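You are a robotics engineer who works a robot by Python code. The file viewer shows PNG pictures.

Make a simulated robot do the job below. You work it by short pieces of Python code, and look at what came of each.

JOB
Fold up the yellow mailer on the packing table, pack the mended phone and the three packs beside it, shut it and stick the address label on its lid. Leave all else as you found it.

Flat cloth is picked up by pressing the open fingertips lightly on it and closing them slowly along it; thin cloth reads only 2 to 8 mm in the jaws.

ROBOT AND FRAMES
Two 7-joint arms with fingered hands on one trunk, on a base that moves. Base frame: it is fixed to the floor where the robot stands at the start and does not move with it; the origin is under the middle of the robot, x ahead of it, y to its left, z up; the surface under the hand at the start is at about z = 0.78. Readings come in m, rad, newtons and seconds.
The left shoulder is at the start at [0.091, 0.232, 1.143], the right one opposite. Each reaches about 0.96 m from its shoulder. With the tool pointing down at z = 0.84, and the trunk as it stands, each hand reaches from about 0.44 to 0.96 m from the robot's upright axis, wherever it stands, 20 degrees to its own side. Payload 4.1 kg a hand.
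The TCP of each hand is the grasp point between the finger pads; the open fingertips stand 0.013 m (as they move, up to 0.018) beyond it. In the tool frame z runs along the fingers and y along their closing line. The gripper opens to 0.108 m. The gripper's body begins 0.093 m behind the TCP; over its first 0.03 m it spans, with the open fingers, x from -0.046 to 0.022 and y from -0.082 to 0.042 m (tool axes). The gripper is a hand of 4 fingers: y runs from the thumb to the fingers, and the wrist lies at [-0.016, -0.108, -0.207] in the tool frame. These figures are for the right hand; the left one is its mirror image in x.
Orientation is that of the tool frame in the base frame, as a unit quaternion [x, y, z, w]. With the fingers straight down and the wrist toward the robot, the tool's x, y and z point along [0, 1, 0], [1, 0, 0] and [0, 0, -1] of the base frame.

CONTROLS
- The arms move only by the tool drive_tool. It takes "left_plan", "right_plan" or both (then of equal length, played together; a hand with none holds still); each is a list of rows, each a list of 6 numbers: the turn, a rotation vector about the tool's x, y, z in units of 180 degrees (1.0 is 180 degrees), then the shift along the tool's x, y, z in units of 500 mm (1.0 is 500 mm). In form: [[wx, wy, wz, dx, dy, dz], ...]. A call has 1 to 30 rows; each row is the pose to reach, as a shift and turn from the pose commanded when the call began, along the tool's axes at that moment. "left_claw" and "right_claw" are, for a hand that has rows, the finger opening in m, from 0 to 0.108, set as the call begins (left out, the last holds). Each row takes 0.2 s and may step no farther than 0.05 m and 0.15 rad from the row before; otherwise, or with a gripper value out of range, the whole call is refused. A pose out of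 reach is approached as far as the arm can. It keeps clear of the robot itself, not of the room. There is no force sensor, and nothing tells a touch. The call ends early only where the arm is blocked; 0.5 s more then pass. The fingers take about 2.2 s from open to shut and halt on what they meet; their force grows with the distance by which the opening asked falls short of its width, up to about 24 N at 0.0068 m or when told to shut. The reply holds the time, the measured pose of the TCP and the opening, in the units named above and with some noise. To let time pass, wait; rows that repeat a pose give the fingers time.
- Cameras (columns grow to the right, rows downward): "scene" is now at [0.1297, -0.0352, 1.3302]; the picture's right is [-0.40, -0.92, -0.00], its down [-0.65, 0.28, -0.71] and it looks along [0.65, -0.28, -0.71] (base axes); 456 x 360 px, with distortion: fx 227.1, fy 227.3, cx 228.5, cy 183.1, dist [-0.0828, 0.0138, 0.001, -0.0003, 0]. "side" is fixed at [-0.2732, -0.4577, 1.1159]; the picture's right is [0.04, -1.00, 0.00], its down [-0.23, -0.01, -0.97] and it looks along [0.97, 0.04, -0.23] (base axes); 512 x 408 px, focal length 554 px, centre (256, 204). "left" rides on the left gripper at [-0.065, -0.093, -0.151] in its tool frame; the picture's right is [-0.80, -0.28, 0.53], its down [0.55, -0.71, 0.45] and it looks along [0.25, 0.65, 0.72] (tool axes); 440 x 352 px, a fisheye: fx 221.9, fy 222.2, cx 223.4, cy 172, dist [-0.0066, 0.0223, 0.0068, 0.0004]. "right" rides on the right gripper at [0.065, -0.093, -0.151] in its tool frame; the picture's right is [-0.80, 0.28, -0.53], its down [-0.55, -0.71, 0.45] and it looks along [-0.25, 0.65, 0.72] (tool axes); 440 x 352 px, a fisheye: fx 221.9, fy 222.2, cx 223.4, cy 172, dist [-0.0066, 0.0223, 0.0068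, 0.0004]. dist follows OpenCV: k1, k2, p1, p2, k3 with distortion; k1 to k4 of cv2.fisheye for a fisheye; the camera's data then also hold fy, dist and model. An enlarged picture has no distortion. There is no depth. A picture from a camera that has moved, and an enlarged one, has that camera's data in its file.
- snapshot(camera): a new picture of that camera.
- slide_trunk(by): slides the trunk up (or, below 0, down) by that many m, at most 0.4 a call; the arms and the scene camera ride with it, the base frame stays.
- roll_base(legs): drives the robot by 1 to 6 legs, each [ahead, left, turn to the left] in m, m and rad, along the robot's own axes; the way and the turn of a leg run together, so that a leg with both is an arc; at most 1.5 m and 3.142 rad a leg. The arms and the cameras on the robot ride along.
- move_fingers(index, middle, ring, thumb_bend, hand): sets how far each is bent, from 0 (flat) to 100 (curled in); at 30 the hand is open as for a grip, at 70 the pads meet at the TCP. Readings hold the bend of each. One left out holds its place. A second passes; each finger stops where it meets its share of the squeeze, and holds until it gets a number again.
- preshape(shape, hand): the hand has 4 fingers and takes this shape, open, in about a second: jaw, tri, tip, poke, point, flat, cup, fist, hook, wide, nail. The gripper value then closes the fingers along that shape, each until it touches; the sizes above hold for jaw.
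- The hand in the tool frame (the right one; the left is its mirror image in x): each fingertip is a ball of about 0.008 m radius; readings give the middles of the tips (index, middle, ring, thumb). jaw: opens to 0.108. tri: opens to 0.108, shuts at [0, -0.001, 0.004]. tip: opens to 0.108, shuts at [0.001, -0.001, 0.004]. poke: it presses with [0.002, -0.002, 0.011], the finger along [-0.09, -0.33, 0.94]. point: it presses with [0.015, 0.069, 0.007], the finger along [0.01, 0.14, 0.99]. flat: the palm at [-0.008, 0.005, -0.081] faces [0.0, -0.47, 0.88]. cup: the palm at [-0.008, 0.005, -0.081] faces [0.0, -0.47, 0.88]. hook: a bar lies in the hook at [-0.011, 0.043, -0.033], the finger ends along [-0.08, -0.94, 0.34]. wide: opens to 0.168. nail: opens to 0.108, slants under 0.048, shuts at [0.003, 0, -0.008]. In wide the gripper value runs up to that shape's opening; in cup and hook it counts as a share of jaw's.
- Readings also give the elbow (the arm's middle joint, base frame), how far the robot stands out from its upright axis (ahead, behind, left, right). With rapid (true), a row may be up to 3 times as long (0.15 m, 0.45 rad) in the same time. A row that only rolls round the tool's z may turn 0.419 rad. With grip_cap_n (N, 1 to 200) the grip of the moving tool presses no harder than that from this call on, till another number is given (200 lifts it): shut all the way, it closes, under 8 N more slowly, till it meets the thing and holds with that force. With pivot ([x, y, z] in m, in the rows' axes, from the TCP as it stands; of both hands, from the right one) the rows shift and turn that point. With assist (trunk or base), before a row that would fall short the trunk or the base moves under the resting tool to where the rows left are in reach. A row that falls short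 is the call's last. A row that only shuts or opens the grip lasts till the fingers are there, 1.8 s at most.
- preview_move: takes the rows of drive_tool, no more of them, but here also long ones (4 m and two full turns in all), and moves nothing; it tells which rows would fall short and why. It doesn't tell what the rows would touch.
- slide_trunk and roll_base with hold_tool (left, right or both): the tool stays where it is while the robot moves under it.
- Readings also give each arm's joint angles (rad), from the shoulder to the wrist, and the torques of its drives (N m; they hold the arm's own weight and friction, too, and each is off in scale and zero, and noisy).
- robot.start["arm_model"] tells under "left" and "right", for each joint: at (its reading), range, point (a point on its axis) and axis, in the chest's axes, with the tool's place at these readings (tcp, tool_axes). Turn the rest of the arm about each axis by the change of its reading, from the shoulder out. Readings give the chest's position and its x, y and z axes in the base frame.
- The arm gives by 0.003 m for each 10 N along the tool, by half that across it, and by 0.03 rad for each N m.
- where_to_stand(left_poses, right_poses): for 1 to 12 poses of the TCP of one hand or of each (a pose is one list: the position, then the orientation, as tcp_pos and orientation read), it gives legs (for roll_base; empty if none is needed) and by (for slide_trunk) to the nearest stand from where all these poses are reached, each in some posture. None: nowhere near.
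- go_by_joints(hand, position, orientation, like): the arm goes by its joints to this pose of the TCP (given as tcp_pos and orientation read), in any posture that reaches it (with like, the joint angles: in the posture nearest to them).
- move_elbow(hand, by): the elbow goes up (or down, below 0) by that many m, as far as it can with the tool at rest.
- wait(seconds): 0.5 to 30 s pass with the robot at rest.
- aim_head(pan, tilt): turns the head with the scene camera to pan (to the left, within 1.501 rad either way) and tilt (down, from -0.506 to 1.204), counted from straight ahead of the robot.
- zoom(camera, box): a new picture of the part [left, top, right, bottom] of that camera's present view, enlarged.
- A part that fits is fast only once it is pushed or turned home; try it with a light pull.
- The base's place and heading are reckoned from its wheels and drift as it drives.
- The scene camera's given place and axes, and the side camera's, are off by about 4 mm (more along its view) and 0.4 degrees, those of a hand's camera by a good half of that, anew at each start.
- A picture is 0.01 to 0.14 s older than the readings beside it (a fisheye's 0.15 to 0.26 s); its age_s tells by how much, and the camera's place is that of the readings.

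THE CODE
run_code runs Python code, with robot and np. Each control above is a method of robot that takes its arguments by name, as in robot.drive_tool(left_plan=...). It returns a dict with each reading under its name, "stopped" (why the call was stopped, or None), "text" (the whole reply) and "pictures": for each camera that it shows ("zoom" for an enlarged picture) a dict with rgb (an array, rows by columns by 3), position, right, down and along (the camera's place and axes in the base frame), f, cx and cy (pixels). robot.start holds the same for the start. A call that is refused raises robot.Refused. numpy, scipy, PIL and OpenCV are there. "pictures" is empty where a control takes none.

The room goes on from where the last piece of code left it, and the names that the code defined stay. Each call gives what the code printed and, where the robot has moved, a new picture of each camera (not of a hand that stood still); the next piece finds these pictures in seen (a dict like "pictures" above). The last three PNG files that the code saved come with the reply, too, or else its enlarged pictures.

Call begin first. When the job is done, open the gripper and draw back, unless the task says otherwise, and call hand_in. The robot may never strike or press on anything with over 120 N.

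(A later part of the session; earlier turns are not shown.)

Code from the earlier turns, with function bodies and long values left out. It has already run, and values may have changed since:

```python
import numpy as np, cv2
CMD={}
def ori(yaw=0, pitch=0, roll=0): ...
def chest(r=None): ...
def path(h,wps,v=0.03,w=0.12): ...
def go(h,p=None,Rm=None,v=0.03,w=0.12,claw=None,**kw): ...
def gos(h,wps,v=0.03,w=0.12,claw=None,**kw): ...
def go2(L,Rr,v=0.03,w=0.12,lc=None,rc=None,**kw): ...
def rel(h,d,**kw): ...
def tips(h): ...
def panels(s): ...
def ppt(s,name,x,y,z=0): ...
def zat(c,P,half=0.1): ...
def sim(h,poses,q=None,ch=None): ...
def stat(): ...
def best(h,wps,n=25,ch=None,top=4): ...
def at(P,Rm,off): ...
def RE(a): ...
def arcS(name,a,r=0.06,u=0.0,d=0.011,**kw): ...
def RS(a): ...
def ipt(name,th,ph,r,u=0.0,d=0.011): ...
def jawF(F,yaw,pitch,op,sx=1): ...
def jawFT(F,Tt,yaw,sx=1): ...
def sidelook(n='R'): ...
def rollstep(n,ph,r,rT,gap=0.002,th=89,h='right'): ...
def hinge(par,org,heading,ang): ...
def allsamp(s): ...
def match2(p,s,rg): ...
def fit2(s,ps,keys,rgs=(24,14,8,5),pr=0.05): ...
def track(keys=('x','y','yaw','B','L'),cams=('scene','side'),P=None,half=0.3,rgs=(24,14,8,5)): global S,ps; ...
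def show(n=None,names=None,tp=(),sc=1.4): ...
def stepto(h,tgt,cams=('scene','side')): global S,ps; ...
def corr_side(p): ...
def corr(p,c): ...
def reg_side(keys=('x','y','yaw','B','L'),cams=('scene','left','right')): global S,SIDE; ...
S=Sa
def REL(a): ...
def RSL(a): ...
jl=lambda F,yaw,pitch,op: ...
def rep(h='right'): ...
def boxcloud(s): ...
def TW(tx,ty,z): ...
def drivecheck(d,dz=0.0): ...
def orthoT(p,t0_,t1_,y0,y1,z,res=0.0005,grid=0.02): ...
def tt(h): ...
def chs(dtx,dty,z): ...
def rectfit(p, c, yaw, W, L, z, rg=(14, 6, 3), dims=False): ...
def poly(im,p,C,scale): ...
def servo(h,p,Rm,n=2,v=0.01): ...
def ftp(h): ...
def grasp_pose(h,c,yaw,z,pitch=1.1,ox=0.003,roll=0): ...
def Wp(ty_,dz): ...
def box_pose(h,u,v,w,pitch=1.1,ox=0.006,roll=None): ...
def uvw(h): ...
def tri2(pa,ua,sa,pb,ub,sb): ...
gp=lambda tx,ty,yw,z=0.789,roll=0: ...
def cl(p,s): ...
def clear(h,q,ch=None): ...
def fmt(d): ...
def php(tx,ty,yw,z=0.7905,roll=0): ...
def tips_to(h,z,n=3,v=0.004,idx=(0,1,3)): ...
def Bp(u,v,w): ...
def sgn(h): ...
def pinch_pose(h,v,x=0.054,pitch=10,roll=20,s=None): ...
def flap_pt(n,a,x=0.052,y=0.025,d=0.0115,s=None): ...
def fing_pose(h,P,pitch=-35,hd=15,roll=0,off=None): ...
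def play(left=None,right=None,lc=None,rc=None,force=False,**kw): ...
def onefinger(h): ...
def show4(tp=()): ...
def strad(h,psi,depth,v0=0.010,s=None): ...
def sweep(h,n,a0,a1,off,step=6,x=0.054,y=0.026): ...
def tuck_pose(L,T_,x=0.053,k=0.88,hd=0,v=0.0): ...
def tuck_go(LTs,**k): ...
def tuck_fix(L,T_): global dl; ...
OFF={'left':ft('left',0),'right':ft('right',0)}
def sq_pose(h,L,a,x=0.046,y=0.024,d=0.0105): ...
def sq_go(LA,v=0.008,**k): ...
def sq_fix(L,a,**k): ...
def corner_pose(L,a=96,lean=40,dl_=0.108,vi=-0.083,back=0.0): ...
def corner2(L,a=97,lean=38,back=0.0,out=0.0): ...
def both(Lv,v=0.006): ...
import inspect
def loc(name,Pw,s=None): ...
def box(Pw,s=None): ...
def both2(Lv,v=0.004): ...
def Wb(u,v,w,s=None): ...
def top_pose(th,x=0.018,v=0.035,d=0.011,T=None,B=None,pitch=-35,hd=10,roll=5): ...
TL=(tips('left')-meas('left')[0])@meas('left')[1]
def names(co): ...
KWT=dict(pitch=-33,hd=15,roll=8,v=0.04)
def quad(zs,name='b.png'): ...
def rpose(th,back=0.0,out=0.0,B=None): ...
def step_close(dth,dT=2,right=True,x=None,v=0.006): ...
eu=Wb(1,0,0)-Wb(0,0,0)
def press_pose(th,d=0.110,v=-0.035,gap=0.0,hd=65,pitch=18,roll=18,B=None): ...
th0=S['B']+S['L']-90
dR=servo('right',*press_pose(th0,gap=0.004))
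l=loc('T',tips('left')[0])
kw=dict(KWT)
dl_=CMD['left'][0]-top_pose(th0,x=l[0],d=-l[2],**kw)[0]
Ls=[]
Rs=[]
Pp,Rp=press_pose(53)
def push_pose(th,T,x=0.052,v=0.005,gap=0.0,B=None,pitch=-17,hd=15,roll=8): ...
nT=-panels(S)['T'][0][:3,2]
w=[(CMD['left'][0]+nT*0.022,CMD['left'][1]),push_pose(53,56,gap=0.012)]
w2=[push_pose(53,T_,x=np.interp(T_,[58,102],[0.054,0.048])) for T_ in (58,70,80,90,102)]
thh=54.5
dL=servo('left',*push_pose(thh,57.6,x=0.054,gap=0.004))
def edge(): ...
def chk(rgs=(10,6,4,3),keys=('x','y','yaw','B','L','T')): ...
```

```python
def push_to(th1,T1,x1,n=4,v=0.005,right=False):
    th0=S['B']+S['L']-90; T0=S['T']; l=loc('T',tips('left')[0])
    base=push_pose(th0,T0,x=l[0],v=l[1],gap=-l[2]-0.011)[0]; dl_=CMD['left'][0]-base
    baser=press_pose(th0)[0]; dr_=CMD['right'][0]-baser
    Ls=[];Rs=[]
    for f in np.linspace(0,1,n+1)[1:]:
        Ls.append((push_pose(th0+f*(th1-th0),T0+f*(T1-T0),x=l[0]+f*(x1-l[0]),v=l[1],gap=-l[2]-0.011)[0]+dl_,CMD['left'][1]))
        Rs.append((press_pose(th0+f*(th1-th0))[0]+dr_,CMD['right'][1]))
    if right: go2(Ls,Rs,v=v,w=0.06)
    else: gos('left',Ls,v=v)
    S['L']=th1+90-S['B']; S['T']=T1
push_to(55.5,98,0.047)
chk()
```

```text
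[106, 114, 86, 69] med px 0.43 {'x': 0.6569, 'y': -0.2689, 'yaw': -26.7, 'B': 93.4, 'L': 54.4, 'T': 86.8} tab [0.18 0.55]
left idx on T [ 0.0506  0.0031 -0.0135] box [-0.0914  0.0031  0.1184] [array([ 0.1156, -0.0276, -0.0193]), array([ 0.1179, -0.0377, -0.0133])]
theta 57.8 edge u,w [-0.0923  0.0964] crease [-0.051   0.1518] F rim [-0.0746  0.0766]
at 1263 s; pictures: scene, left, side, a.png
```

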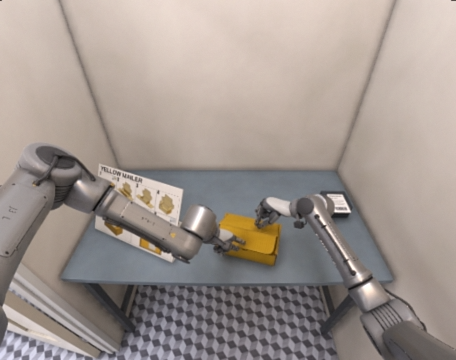

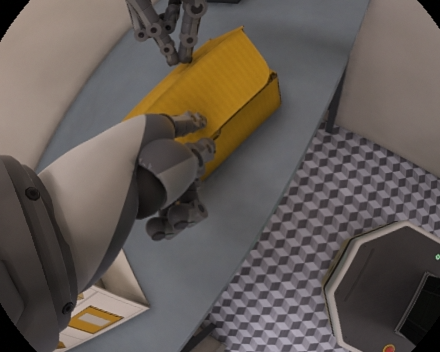

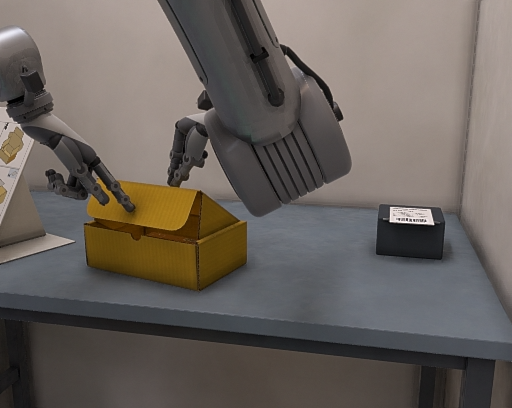

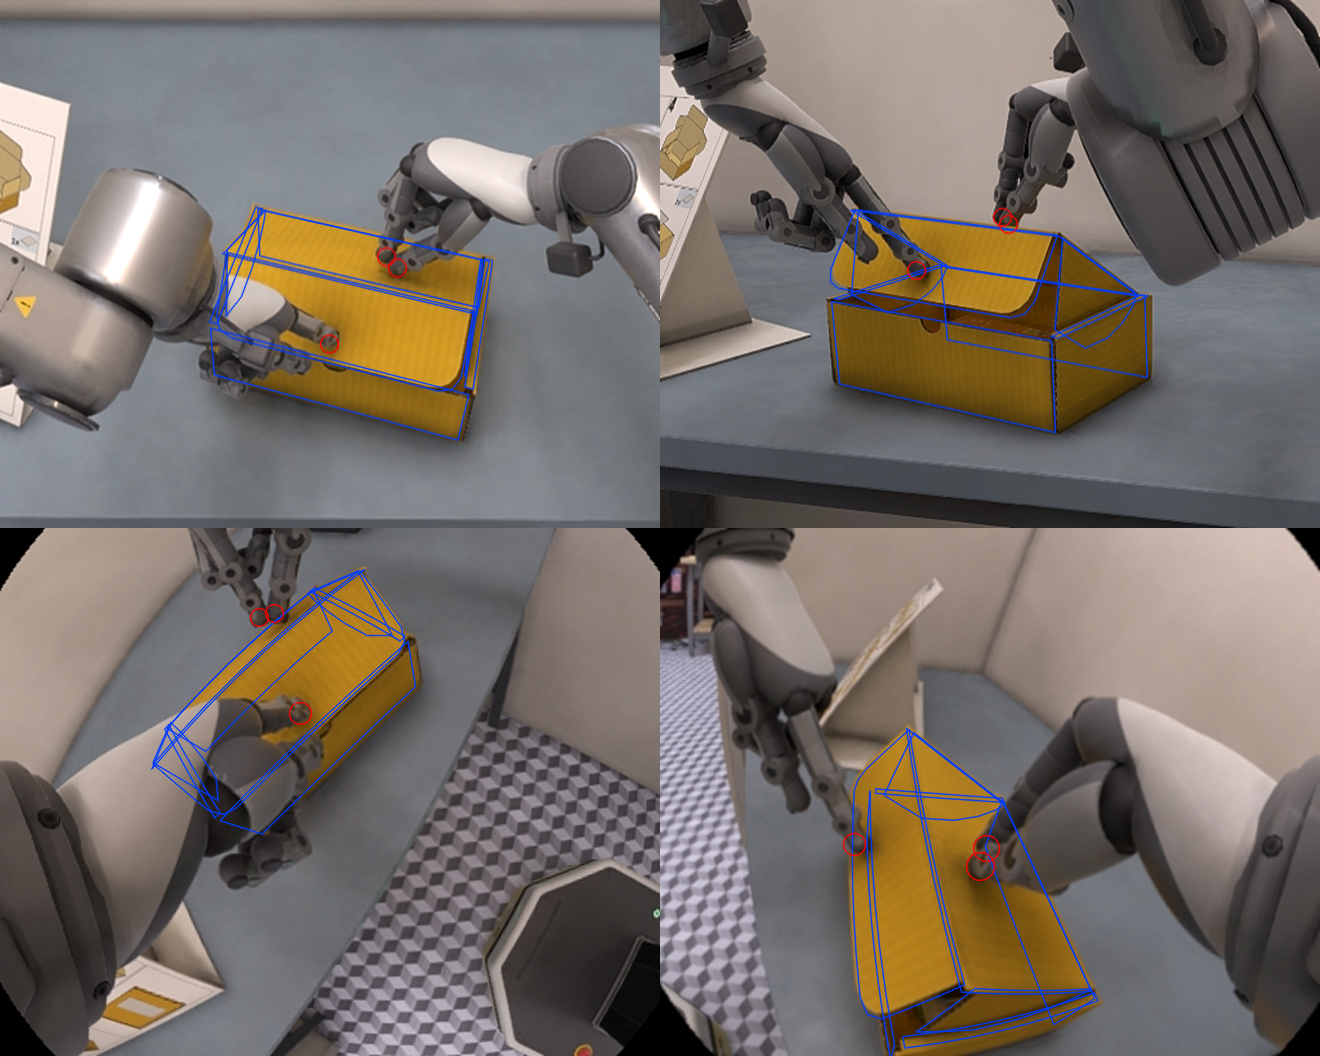

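```python
def brace_pose(gap=0.0,w=0.042,v=0.0,hd=80,pitch=15,roll=28):
    return at(ppt(S,'B',w,v,-0.0105-gap),ori(S['yaw']+hd,pitch,roll),np.array([0.002,-0.005,0.0045]))
print(np.round(box(ppt(S,'B',0.042,0,-0.0105)),4),np.round(box(ppt(S,'B',0.078,0,-0.0015)),4))
nL=-panels(S)['L'][0][:3,2]
pr_,Rr_=CMD['right']
for hd,pitch,roll in ((80,15,28),(70,15,30),(65,18,32),(75,25,28)):
    Pb,Rb_=brace_pose(gap=0.015,hd=hd,pitch=pitch,roll=roll)
    w=[(pr_+nL*0.02,Rr_),(Pb+[0,0,0.085]-eu*0.01,Rb_),(Pb,Rb_),brace_pose(hd=hd,pitch=pitch,roll=roll)]
    print(hd,pitch,roll,fmt(sim('right',path('right',w)[::3])),np.round(box(Wb(0,0,0)+Rb_.T),2).tolist())
```

```text
[0.0815 0.     0.041 ] [ 0.0704 -0.      0.0764]
80 15 28 err 0.068 lim 0.062 wall 0.216 board 0.193 table 0.152 q6min 1.09 q [ 1.12  0.21 -0.31  0.1   1.62 -1.16 -1.24] [[-0.87, 0.15, 0.47], [0.29, 0.93, 0.23], [-0.4, 0.33, -0.85]]
70 15 30 err 0.053 lim 0.147 wall 0.216 board 0.182 table 0.142 q6min 1.08 q [ 1.06  0.22 -0.29  0.18  1.64 -1.08 -1.1 ] [[-0.81, 0.3, 0.5], [0.45, 0.86, 0.22], [-0.37, 0.41, -0.84]]
65 18 32 err 0.042 lim 0.119 wall 0.216 board 0.172 table 0.137 q6min 1.03 q [ 1.05  0.22 -0.2   0.15  1.64 -1.03 -1.11] [[-0.77, 0.36, 0.53], [0.55, 0.79, 0.26], [-0.33, 0.49, -0.81]]
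75 25 28 err 0.053 lim 0.217 wall 0.216 board 0.164 table 0.145 q6min 1.09 q [ 1.    0.23 -0.13  0.25  1.63 -1.11 -1.24] [[-0.85, 0.23, 0.47], [0.43, 0.82, 0.37], [-0.3, 0.52, -0.8]]
at 1263 s; pictures: none, as the robot has not moved
```

```python
PIN=np.array([[0.0015,-0.0097,0.004,0.008],[0.002,-0.020,-0.008,0.009],[0.002,-0.028,-0.018,0.011],[0.003,-0.036,-0.036,0.013],[0.003,-0.043,-0.055,0.017],[0,-0.04,-0.09,0.022],
 [0.002,0.004,0.005,0.008],[0.005,0.022,-0.012,0.009],[0.008,0.035,-0.035,0.010],[0.012,0.028,-0.08,0.014]])
def pinclear(Pp,Rp):
    out=[]
    for x_,y_,z_,r_ in PIN:
        pw=Pp+Rp@[x_,y_,z_]; ds=[]
        for nm,ln in (('B',0.078),('L',0.145)):
            l=loc(nm,pw); ds.append(np.linalg.norm([l[0]-np.clip(l[0],0,ln),l[1]-np.clip(l[1],-0.11,0.11),l[2]])-0.0015)
        out.append(min(ds)-r_)
    return np.round(np.array(out)*1000).astype(int)
for hd,pitch,roll in ((75,10,10),(80,10,5),(70,15,12),(85,20,5),(65,20,15),(75,30,10),(85,5,0)):
    kw=dict(hd=hd,pitch=pitch,roll=roll,w=0.058,v=-0.015)
    Pb,Rb_=brace_pose(gap=0.015,**kw)
    w=[(pr_+nL*0.02,Rr_),(Pb+[0,0,0.075]-eu*0.01,Rb_),(Pb,Rb_),brace_pose(**kw)]
    print(hd,pitch,roll,fmt(sim('right',path('right',w)[::3])),pinclear(*w[-1]))
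```

```text
75 10 10 err 0.008 lim 0.329 wall 0.216 board 0.207 table 0.153 q6min 0.98 q [ 1.04  0.25 -0.5   0.36  1.56 -0.98 -1.16] [ 0 -2 -5  2 14 42  4  8 23 57]
80 10 5 err 0.005 lim 0.328 wall 0.216 board 0.212 table 0.154 q6min 0.99 q [ 1.05  0.24 -0.49  0.36  1.54 -0.99 -1.26] [ 1 -2 -5  2 14 41  3  4 19 52]
70 15 12 err 0.000 lim 0.359 wall 0.216 board 0.188 table 0.148 q6min 0.97 q [ 0.99  0.24 -0.27  0.39  1.45 -0.97 -1.15] [ 0 -4 -8 -3  7 34  4 10 27 58]
85 20 5 err 0.016 lim 0.328 wall 0.216 board 0.182 table 0.158 q6min 1.08 q [ 1.    0.26 -0.29  0.36  1.58 -1.08 -1.48] [ 1 -1 -3 -2  7 34  2  3 23 52]
65 20 15 err 0.000 lim 0.619 wall 0.216 board 0.176 table 0.146 q6min 0.91 q [ 0.83  0.26 -0.22  0.65  1.41 -0.91 -0.98] [ -1  -6 -10  -7   0  26   5  13  31  59]
75 30 10 err 0.006 lim 0.328 wall 0.216 board 0.151 table 0.147 q6min 1.00 q [ 0.93  0.25 -0.04  0.36  1.58 -1.04 -1.49] [  0  -4  -8 -13  -6  17   4   9  28  53]
85 5 0 err 0.003 lim 0.327 wall 0.216 board 0.219 table 0.128 q6min 0.96 q [ 1.04  0.21 -0.58  0.36  1.5  -0.96 -1.32] [ 1 -1 -3  5 18 44  2  0 14 45]
at 1263 s; pictures: none, as the robot has not moved
```

```python
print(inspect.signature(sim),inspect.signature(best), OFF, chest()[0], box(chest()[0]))
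Pw=ppt(S,'B',0.052,0.0,-0.0105)
for hd in (60,75,90):
  for pitch in (-35,-25):
    for roll in (0,-10):
        Pb,Rb_=fing_pose('right',Pw,pitch=pitch,hd=hd,roll=-roll,off=OFF['right'])
        w=[(pr_+nL*0.02,Rr_),(Pb+[0,0,0.12],Rb_),(Pb+eu*0.015,Rb_),(Pb,Rb_)]
        th_=Pb+Rb_@(TL[3]*[-1,1,1])
        print(hd,pitch,roll,fmt(sim('right',path('right',w)[::3])),np.round(box(th_),3),np.round(loc('L',th_),3))
```

```text
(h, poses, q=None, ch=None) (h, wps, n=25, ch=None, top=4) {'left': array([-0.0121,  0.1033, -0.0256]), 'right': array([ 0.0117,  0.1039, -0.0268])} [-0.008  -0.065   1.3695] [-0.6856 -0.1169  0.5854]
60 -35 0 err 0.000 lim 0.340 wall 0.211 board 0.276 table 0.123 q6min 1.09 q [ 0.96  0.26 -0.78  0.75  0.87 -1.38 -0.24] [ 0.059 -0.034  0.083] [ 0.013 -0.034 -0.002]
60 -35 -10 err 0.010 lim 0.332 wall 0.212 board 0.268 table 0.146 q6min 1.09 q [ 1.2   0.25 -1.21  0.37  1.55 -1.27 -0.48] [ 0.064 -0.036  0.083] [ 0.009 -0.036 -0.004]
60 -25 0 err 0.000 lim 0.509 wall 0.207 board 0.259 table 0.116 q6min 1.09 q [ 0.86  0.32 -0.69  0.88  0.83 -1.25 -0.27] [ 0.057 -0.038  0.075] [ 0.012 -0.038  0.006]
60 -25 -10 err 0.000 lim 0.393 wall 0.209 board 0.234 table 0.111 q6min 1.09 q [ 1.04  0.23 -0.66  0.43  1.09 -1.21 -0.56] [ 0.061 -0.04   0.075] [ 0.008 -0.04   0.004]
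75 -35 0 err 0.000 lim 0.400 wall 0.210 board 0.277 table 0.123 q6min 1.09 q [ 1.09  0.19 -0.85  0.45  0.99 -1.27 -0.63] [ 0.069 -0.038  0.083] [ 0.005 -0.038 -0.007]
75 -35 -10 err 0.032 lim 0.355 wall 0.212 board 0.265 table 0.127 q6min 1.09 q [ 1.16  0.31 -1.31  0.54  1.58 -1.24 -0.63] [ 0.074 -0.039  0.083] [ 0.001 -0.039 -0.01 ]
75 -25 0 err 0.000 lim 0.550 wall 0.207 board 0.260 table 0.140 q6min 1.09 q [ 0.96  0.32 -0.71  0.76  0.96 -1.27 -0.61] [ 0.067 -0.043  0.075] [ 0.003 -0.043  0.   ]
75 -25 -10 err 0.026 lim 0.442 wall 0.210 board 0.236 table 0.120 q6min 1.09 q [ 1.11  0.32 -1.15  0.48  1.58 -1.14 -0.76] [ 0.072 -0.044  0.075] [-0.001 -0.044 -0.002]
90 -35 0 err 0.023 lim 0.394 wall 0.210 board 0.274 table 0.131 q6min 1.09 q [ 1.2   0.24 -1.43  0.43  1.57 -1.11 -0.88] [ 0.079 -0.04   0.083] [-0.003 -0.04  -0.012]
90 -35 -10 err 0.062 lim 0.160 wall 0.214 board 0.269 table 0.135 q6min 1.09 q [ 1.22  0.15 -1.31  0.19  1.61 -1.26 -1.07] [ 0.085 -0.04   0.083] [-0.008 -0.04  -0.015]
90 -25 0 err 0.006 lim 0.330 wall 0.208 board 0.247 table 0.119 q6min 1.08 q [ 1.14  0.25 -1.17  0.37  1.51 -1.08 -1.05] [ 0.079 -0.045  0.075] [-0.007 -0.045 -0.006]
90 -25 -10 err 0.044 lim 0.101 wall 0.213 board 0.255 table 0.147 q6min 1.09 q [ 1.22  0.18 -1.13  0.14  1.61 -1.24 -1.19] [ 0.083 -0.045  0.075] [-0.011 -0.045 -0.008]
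at 1263 s; pictures: none, as the robot has not moved
```

```python
th0=S['B']+S['L']-90
KB=dict(d=0.022,v=-0.018,hd=62,pitch=16,roll=14)
w=[(pr_+nL*0.015,Rr_),press_pose(th0,gap=0.016,**KB),press_pose(th0,gap=0.004,**KB),press_pose(th0,gap=0.0,**KB)]
print(fmt(sim('right',path('right',w)[::3])),pinclear(*w[-1]))
gos('right',w[:2],v=0.02)
dR=servo('right',*w[2]); print(dR)
chk(rgs=(8,5,3))
```

```text
err 0.000 lim 0.695 wall 0.217 board 0.218 table 0.159 q6min 0.92 q [ 0.64  0.29 -0.3   1.09  1.15 -0.92 -0.59] [ 0  3  6 14 23 49  6 27 51 80]
[-0.0001 -0.0006 -0.0006]
[113, 120, 88, 63] med px 0.45 {'x': 0.6581, 'y': -0.2692, 'yaw': -26.5, 'B': 93.8, 'L': 53.8, 'T': 85.3} tab [0.182 0.55 ]
left idx on T [ 0.0496  0.0032 -0.012 ] box [-0.0908  0.0032  0.1197] [array([ 0.0178, -0.0126, -0.0187]), array([ 0.0215, -0.0222, -0.0149])]
theta 57.6 edge u,w [-0.0941  0.0979] crease [-0.0513  0.1521] F rim [-0.0746  0.0766]
at 1269 s; pictures: scene, right, side, a.png
```

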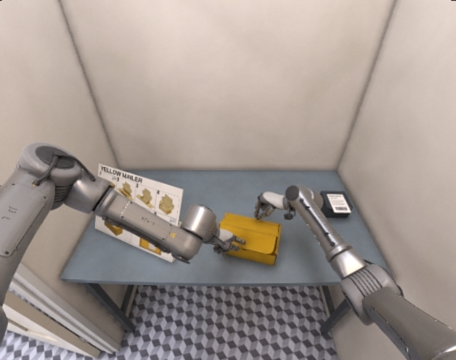

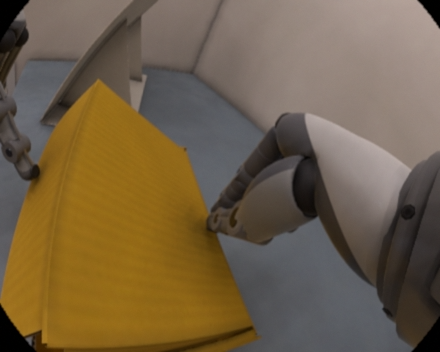

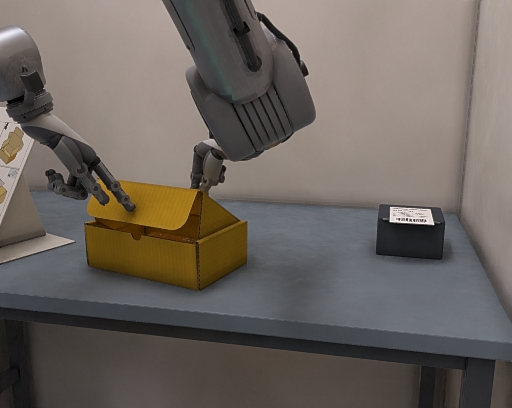

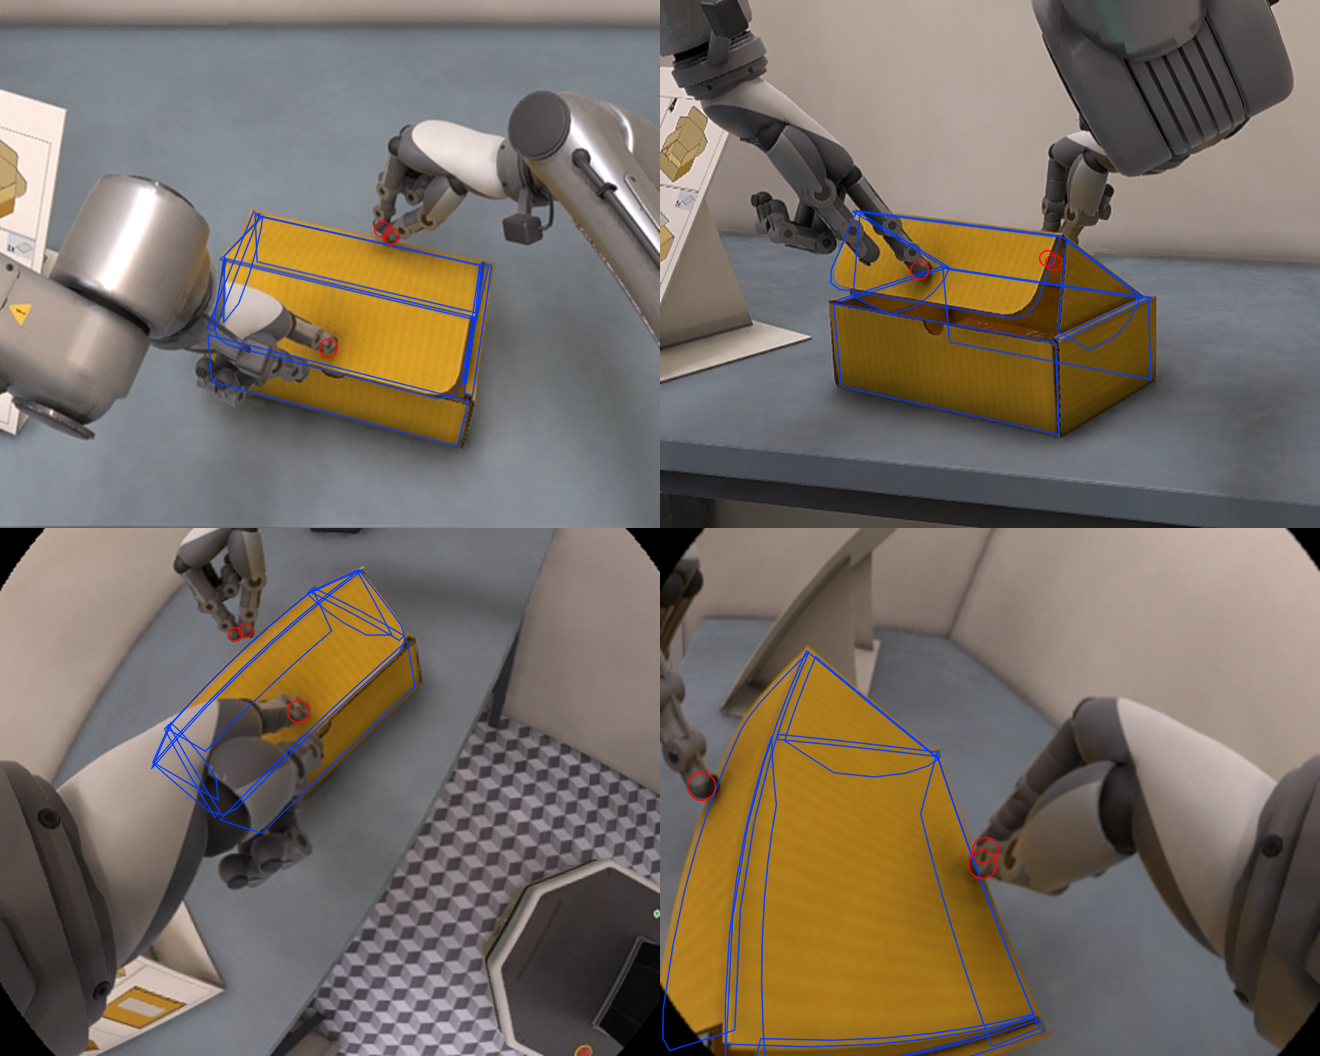

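```python
eu=Wb(1,0,0)-Wb(0,0,0); ev=Wb(0,1,0)-Wb(0,0,0)
rel('right',-eu*0.0045+[0,0,-0.0003],v=0.004)
push_to(56,99,0.046)
chk()
```

```text
[106, 122, 92, 63] med px 0.34 {'x': 0.6598, 'y': -0.27, 'yaw': -26.6, 'B': 93.4, 'L': 53.9, 'T': 96.4} tab [0.183 0.549]
left idx on T [ 0.046   0.003  -0.0153] box [-0.0843  0.003   0.1187] [array([ 0.0252, -0.0111, -0.0157]), array([ 0.0274, -0.0212, -0.0115])]
theta 57.3 edge u,w [-0.0821  0.0919] crease [-0.0502  0.1531] F rim [-0.0746  0.0766]
at 1273 s; pictures: scene, right, left, side, a.png
```

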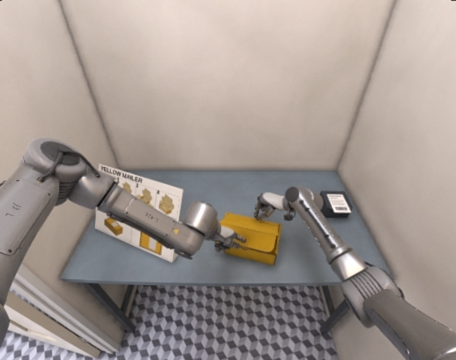

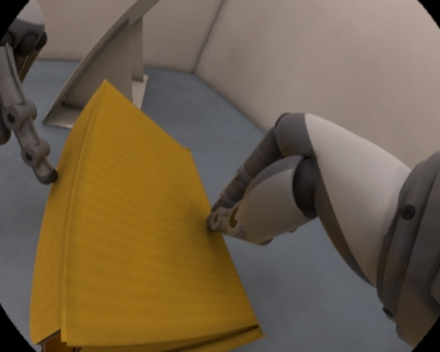

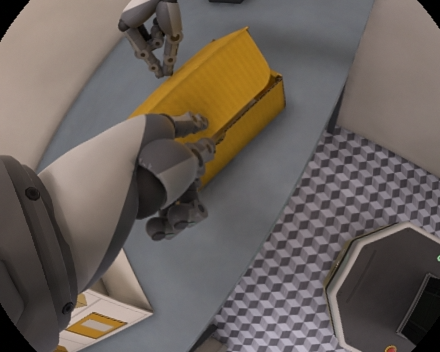

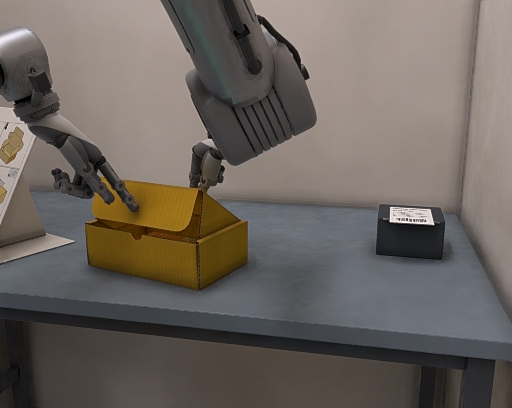

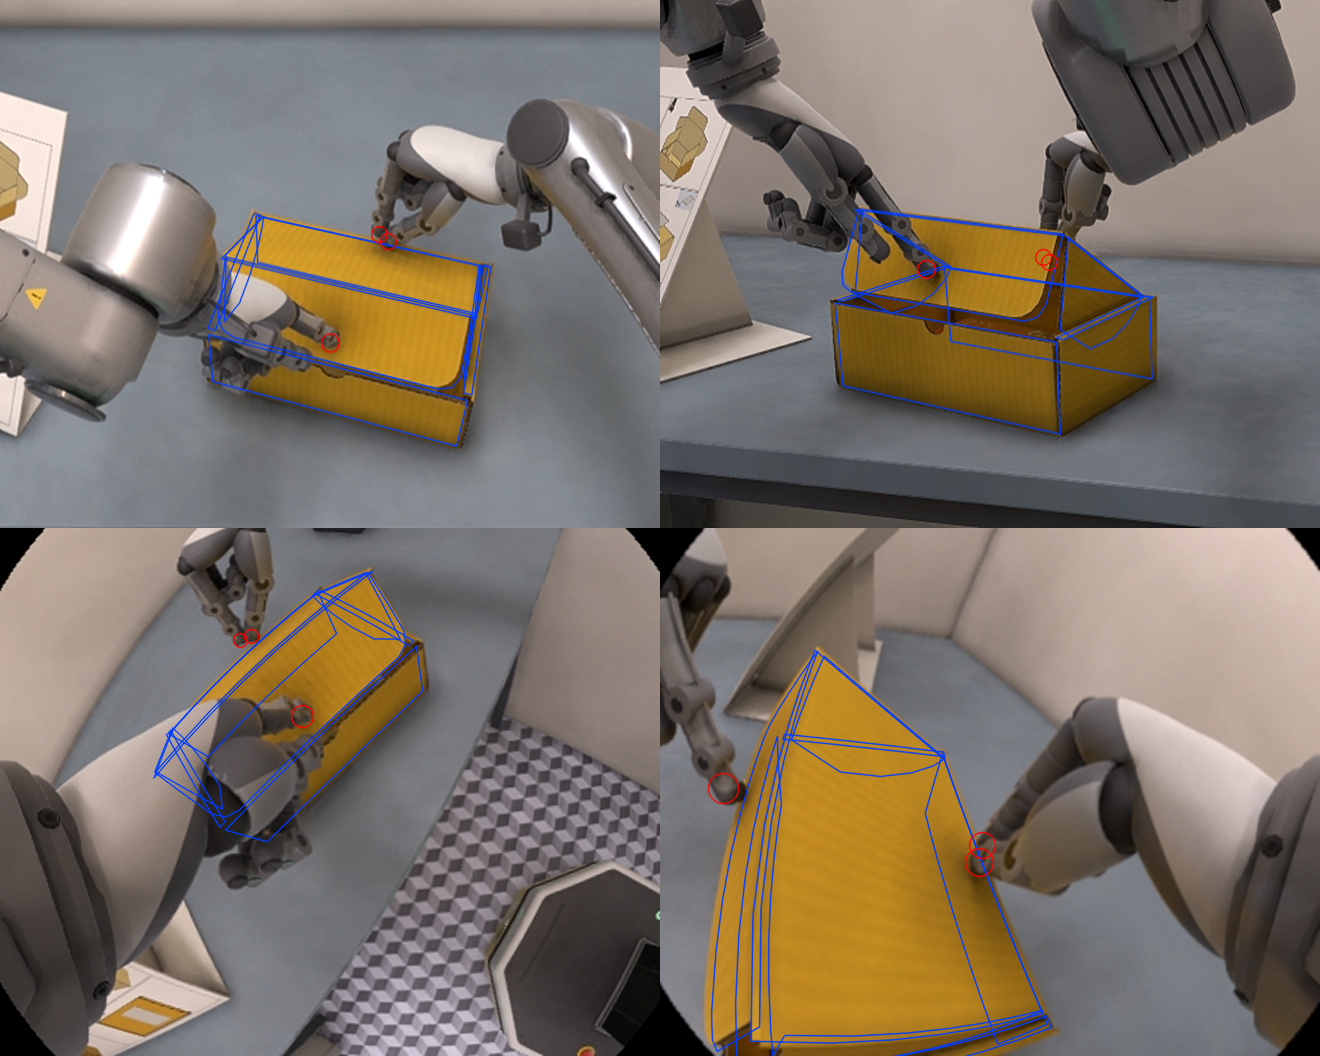

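```python
push_to(57.3,106,0.0445,v=0.004)
chk()
quad([zat('left',Wb(-0.075,-0.08,0.085),0.05),zat('side',Wb(-0.075,-0.09,0.085),0.05),zat('scene',Wb(-0.075,-0.05,0.085),0.08),zat('right',Wb(-0.07,-0.09,0.09),0.05)])
```

```text
[110, 123, 100, 65] med px 0.45 {'x': 0.6592, 'y': -0.2699, 'yaw': -26.7, 'B': 92.9, 'L': 54.3, 'T': 106.2} tab [0.183 0.549]
left idx on T [ 0.0448  0.0044 -0.0147] box [-0.0763  0.0044  0.1147] [array([ 0.025 , -0.0104, -0.0145]), array([ 0.0273, -0.0211, -0.0114])]
theta 57.2 edge u,w [-0.0705  0.0878] crease [-0.0494  0.1535] F rim [-0.0746  0.0766]
at 1279 s; pictures: scene, left, side, a.png, b.png
```

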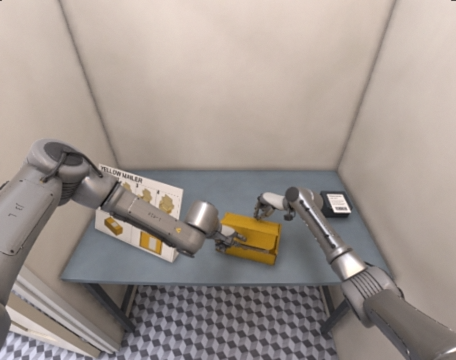

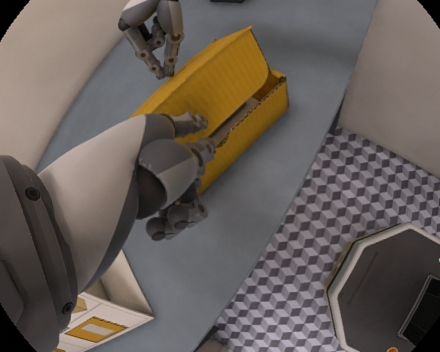

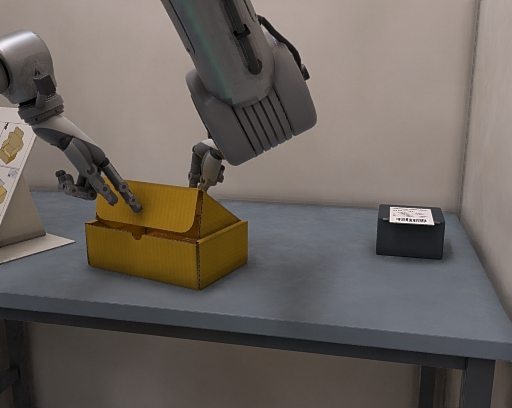

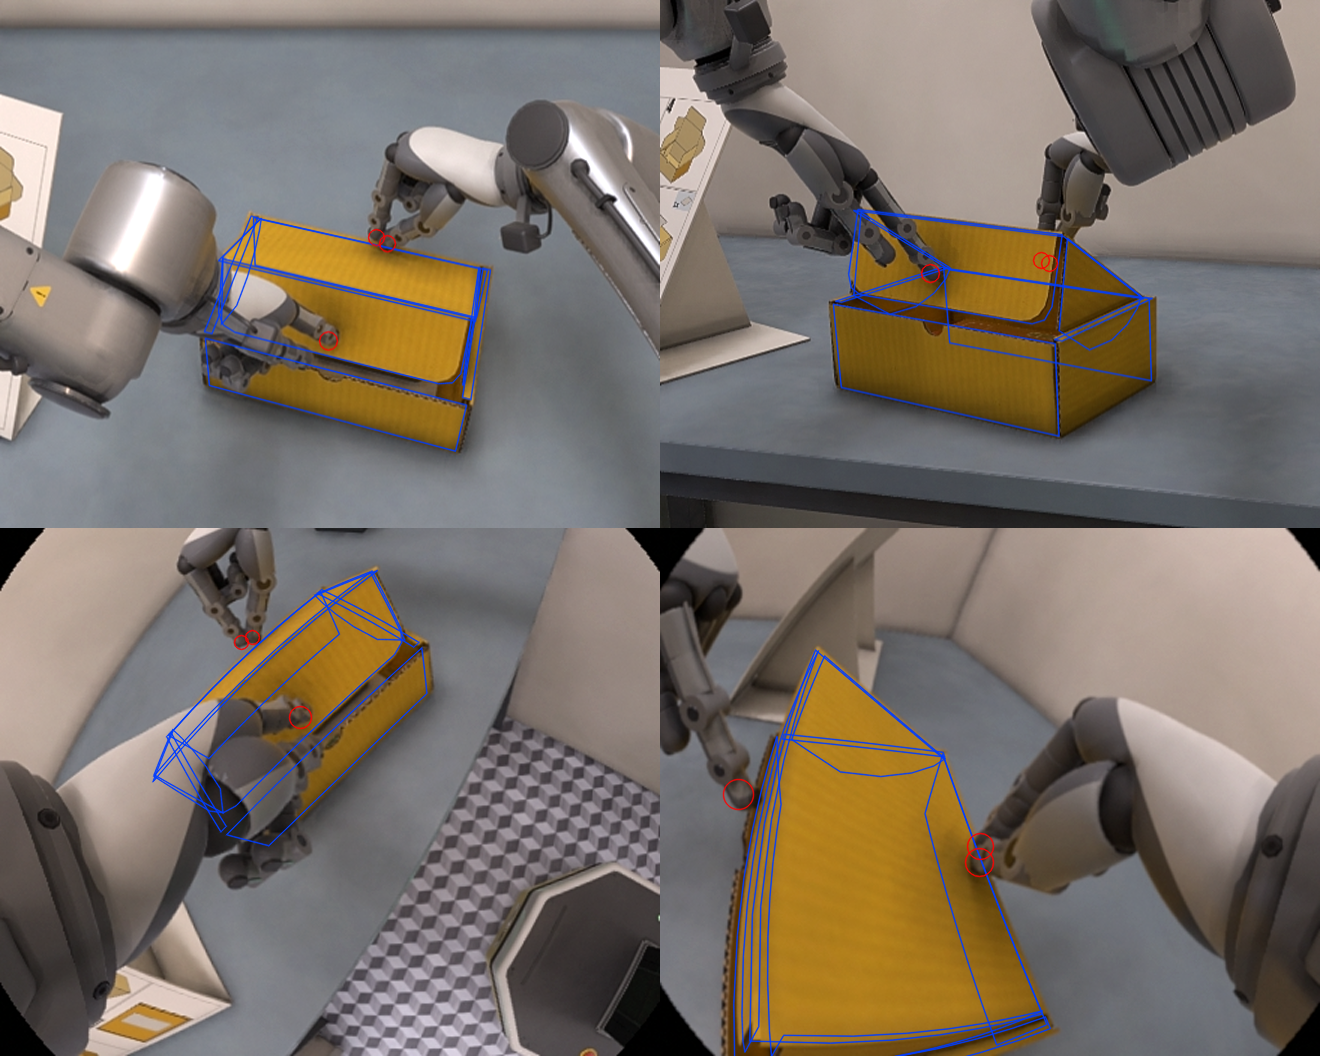

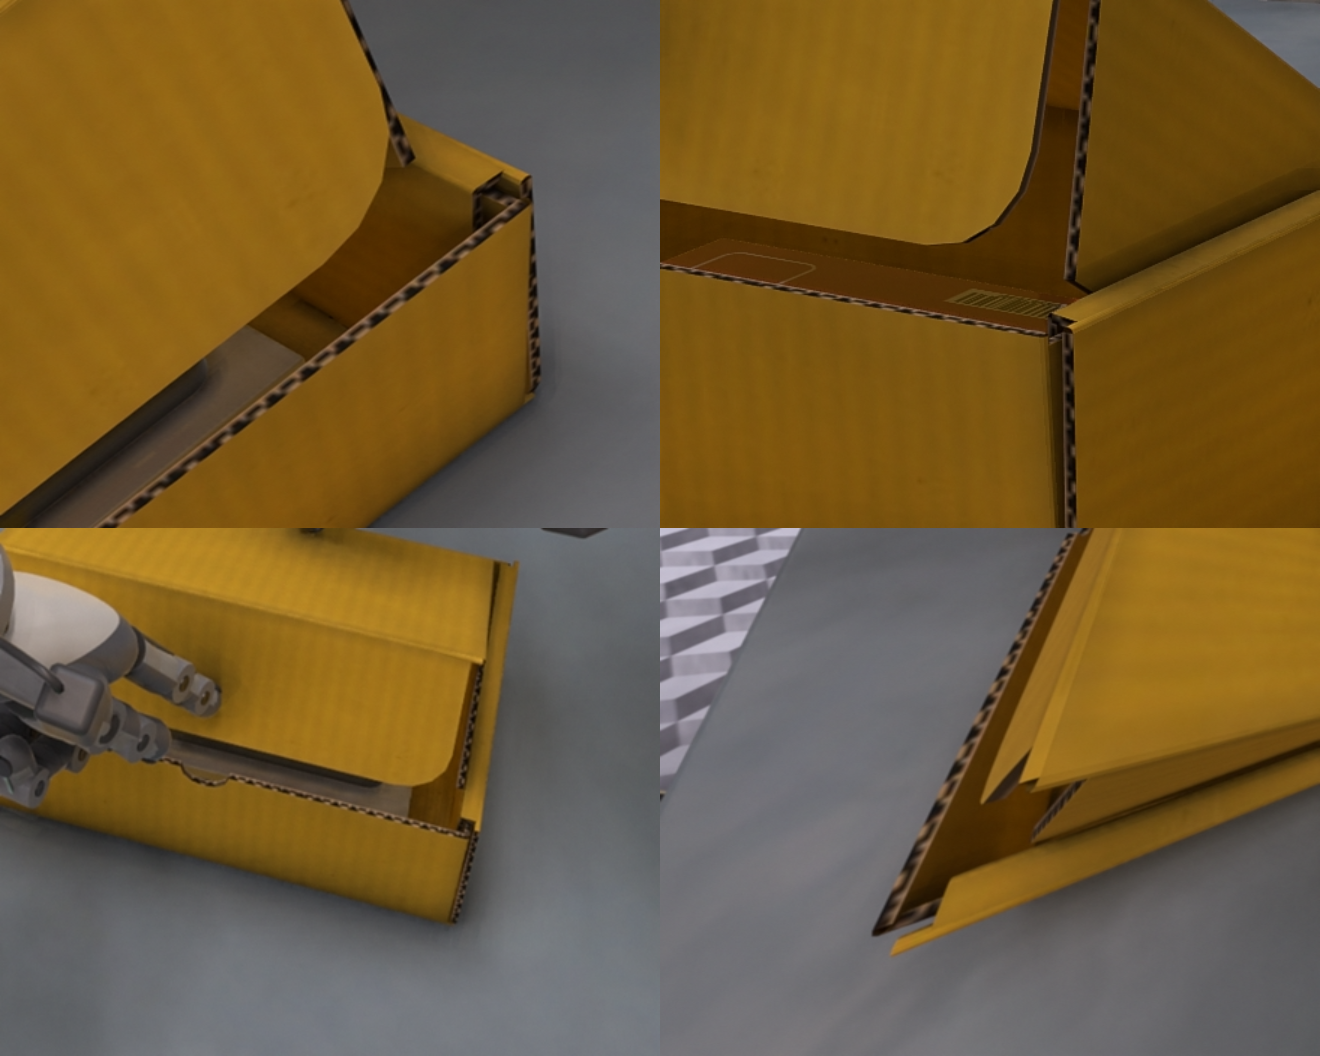

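```python
def push_to2(th1,T1,x1,n=4,v=0.004,dd=0.0):
    th0=S['B']+S['L']-90; T0=S['T']; l=loc('T',tips('left')[0]); r=loc('L',tips('right')[3])
    dl_=CMD['left'][0]-push_pose(th0,T0,x=l[0],v=l[1],gap=-l[2]-0.011)[0]
    dr_=CMD['right'][0]-press_pose(th0,d=r[0])[0]
    Ls=[];Rs=[]
    for f in np.linspace(0,1,n+1)[1:]:
        Ls.append((push_pose(th0+f*(th1-th0),T0+f*(T1-T0),x=l[0]+f*(x1-l[0]),v=l[1],gap=-l[2]-0.011)[0]+dl_,CMD['left'][1]))
        Rs.append((press_pose(th0+f*(th1-th0),d=r[0]+f*dd)[0]+dr_,CMD['right'][1]))
    go2(Ls,Rs,v=v,w=0.06)
    S['L']=th1+90-S['B']; S['T']=T1
push_to2(64.5,104.5,0.0435)
chk()
quad([zat('left',Wb(-0.075,-0.08,0.085),0.05),zat('side',Wb(-0.075,-0.0,0.085),0.13),zat('scene',Wb(-0.075,-0.05,0.085),0.08),zat('right',Wb(-0.07,-0.09,0.09),0.05)])
```

```text
[104, 113, 91, 54] med px 0.55 {'x': 0.6595, 'y': -0.27, 'yaw': -26.8, 'B': 93.8, 'L': 58.9, 'T': 111.1} tab [0.183 0.549]
left idx on T [ 0.0462  0.0019 -0.0155] box [-0.0779  0.0019  0.0974] [array([ 0.0238, -0.0088, -0.0187]), array([ 0.0265, -0.0196, -0.0137])]
theta 62.7 edge u,w [-0.0664  0.0733] crease [-0.0575  0.1417] F rim [-0.0746  0.0766]
at 1284 s; pictures: scene, left, side, a.png, b.png
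```

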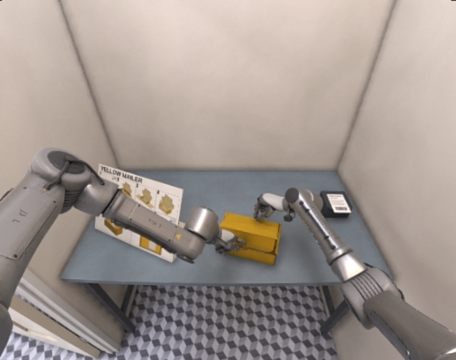

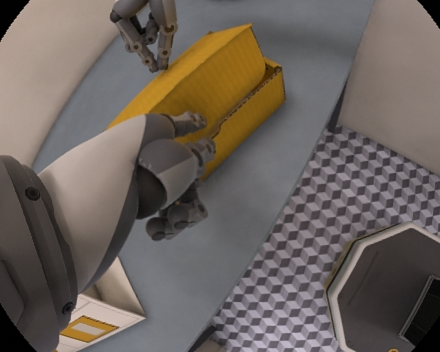

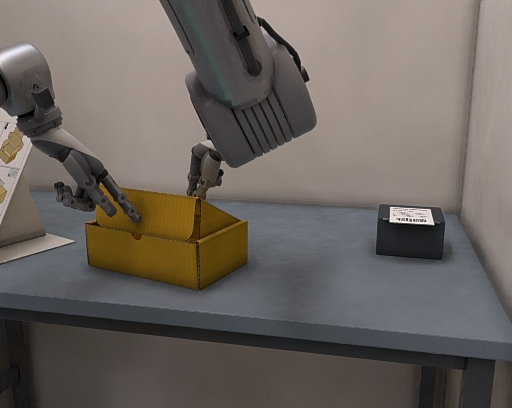

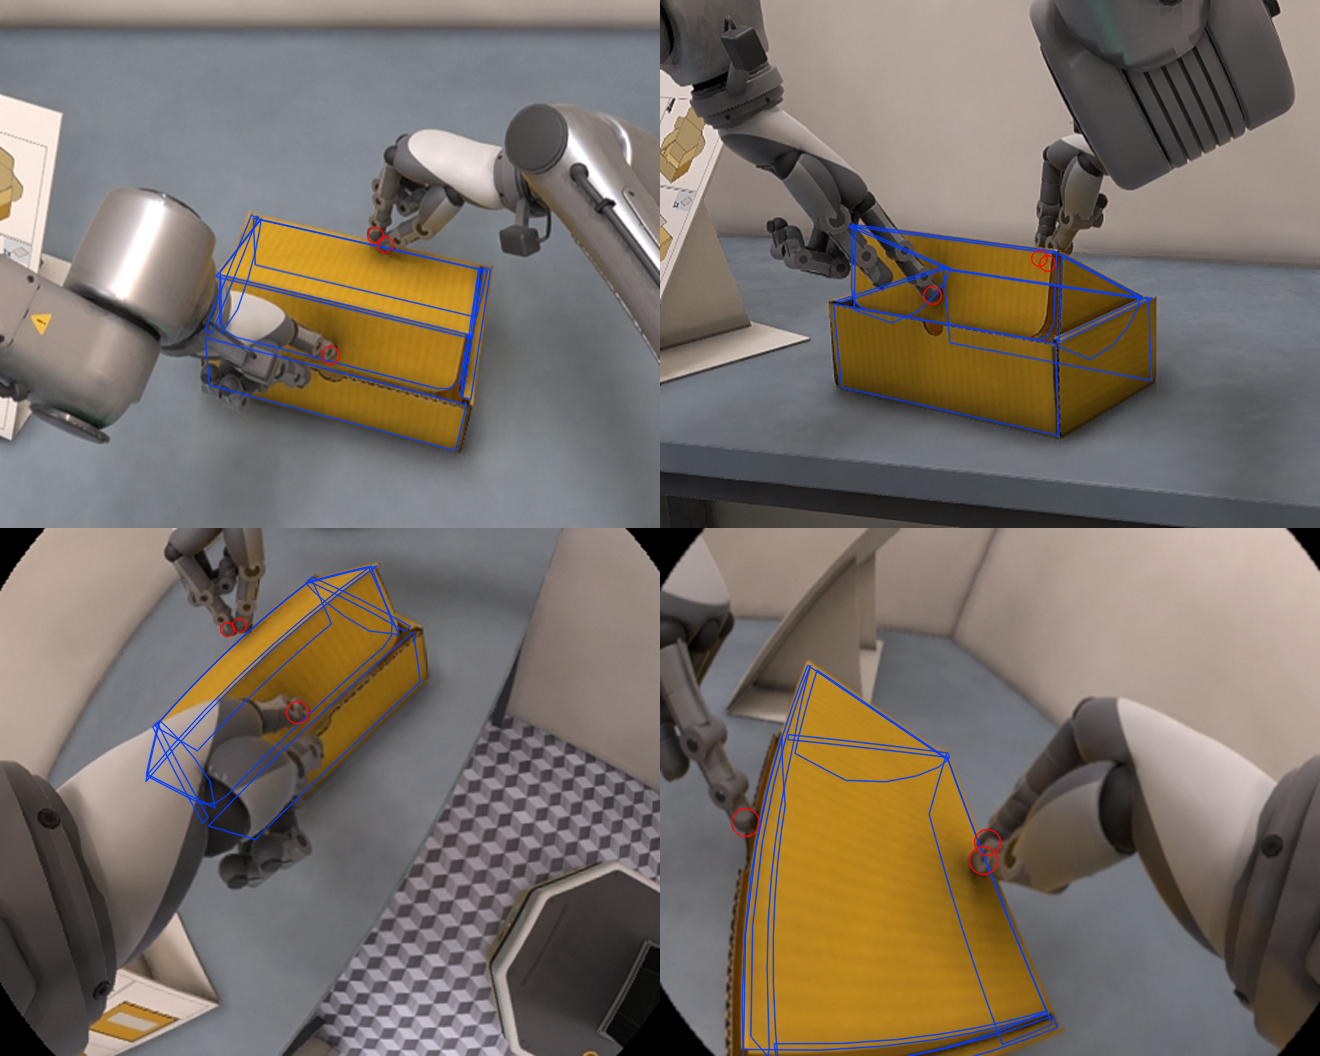

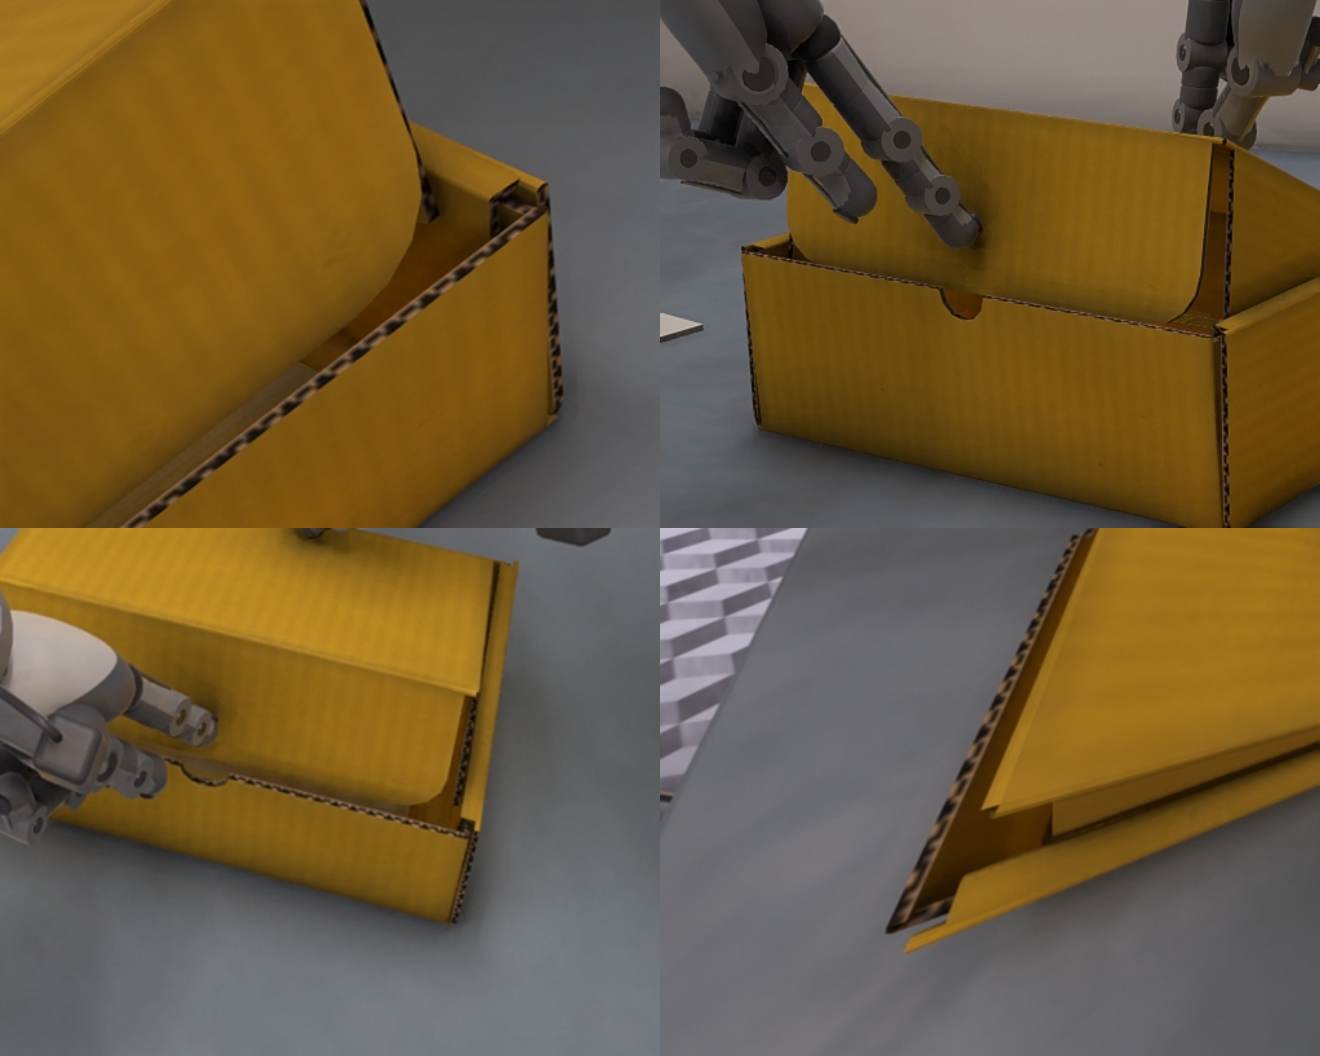

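```python
nL=-panels(S)['L'][0][:3,2]
Ls=[(CMD['left'][0]+f*(-eu*0.005+np.array([0,0,-0.009])),CMD['left'][1]) for f in (0.5,1)]
Rs=[(CMD['right'][0]-f*nL*0.0035,CMD['right'][1]) for f in (0.5,1)]
go2(Ls,Rs,v=0.003,w=0.06)
S['L']+=4; S['T']-=5
chk()
quad([zat('side',Wb(-0.075,-0.0,0.085),0.13),zat('right',Wb(-0.07,-0.09,0.09),0.05)])
```

```text
[100, 114, 97, 88] med px 0.64 {'x': 0.6585, 'y': -0.2697, 'yaw': -27.1, 'B': 92.5, 'L': 64.5, 'T': 105.1} tab [0.182 0.549]
left idx on T [ 0.0472  0.0041 -0.0154] box [-0.082   0.0041  0.0872] [array([ 0.0227, -0.0105, -0.0157]), array([ 0.0272, -0.0186, -0.0125])]
theta 67.0 edge u,w [-0.0713  0.0637] crease [-0.0604  0.1318] F rim [-0.0746  0.0766]
at 1287 s; pictures: scene, left, side, a.png, b.png
```

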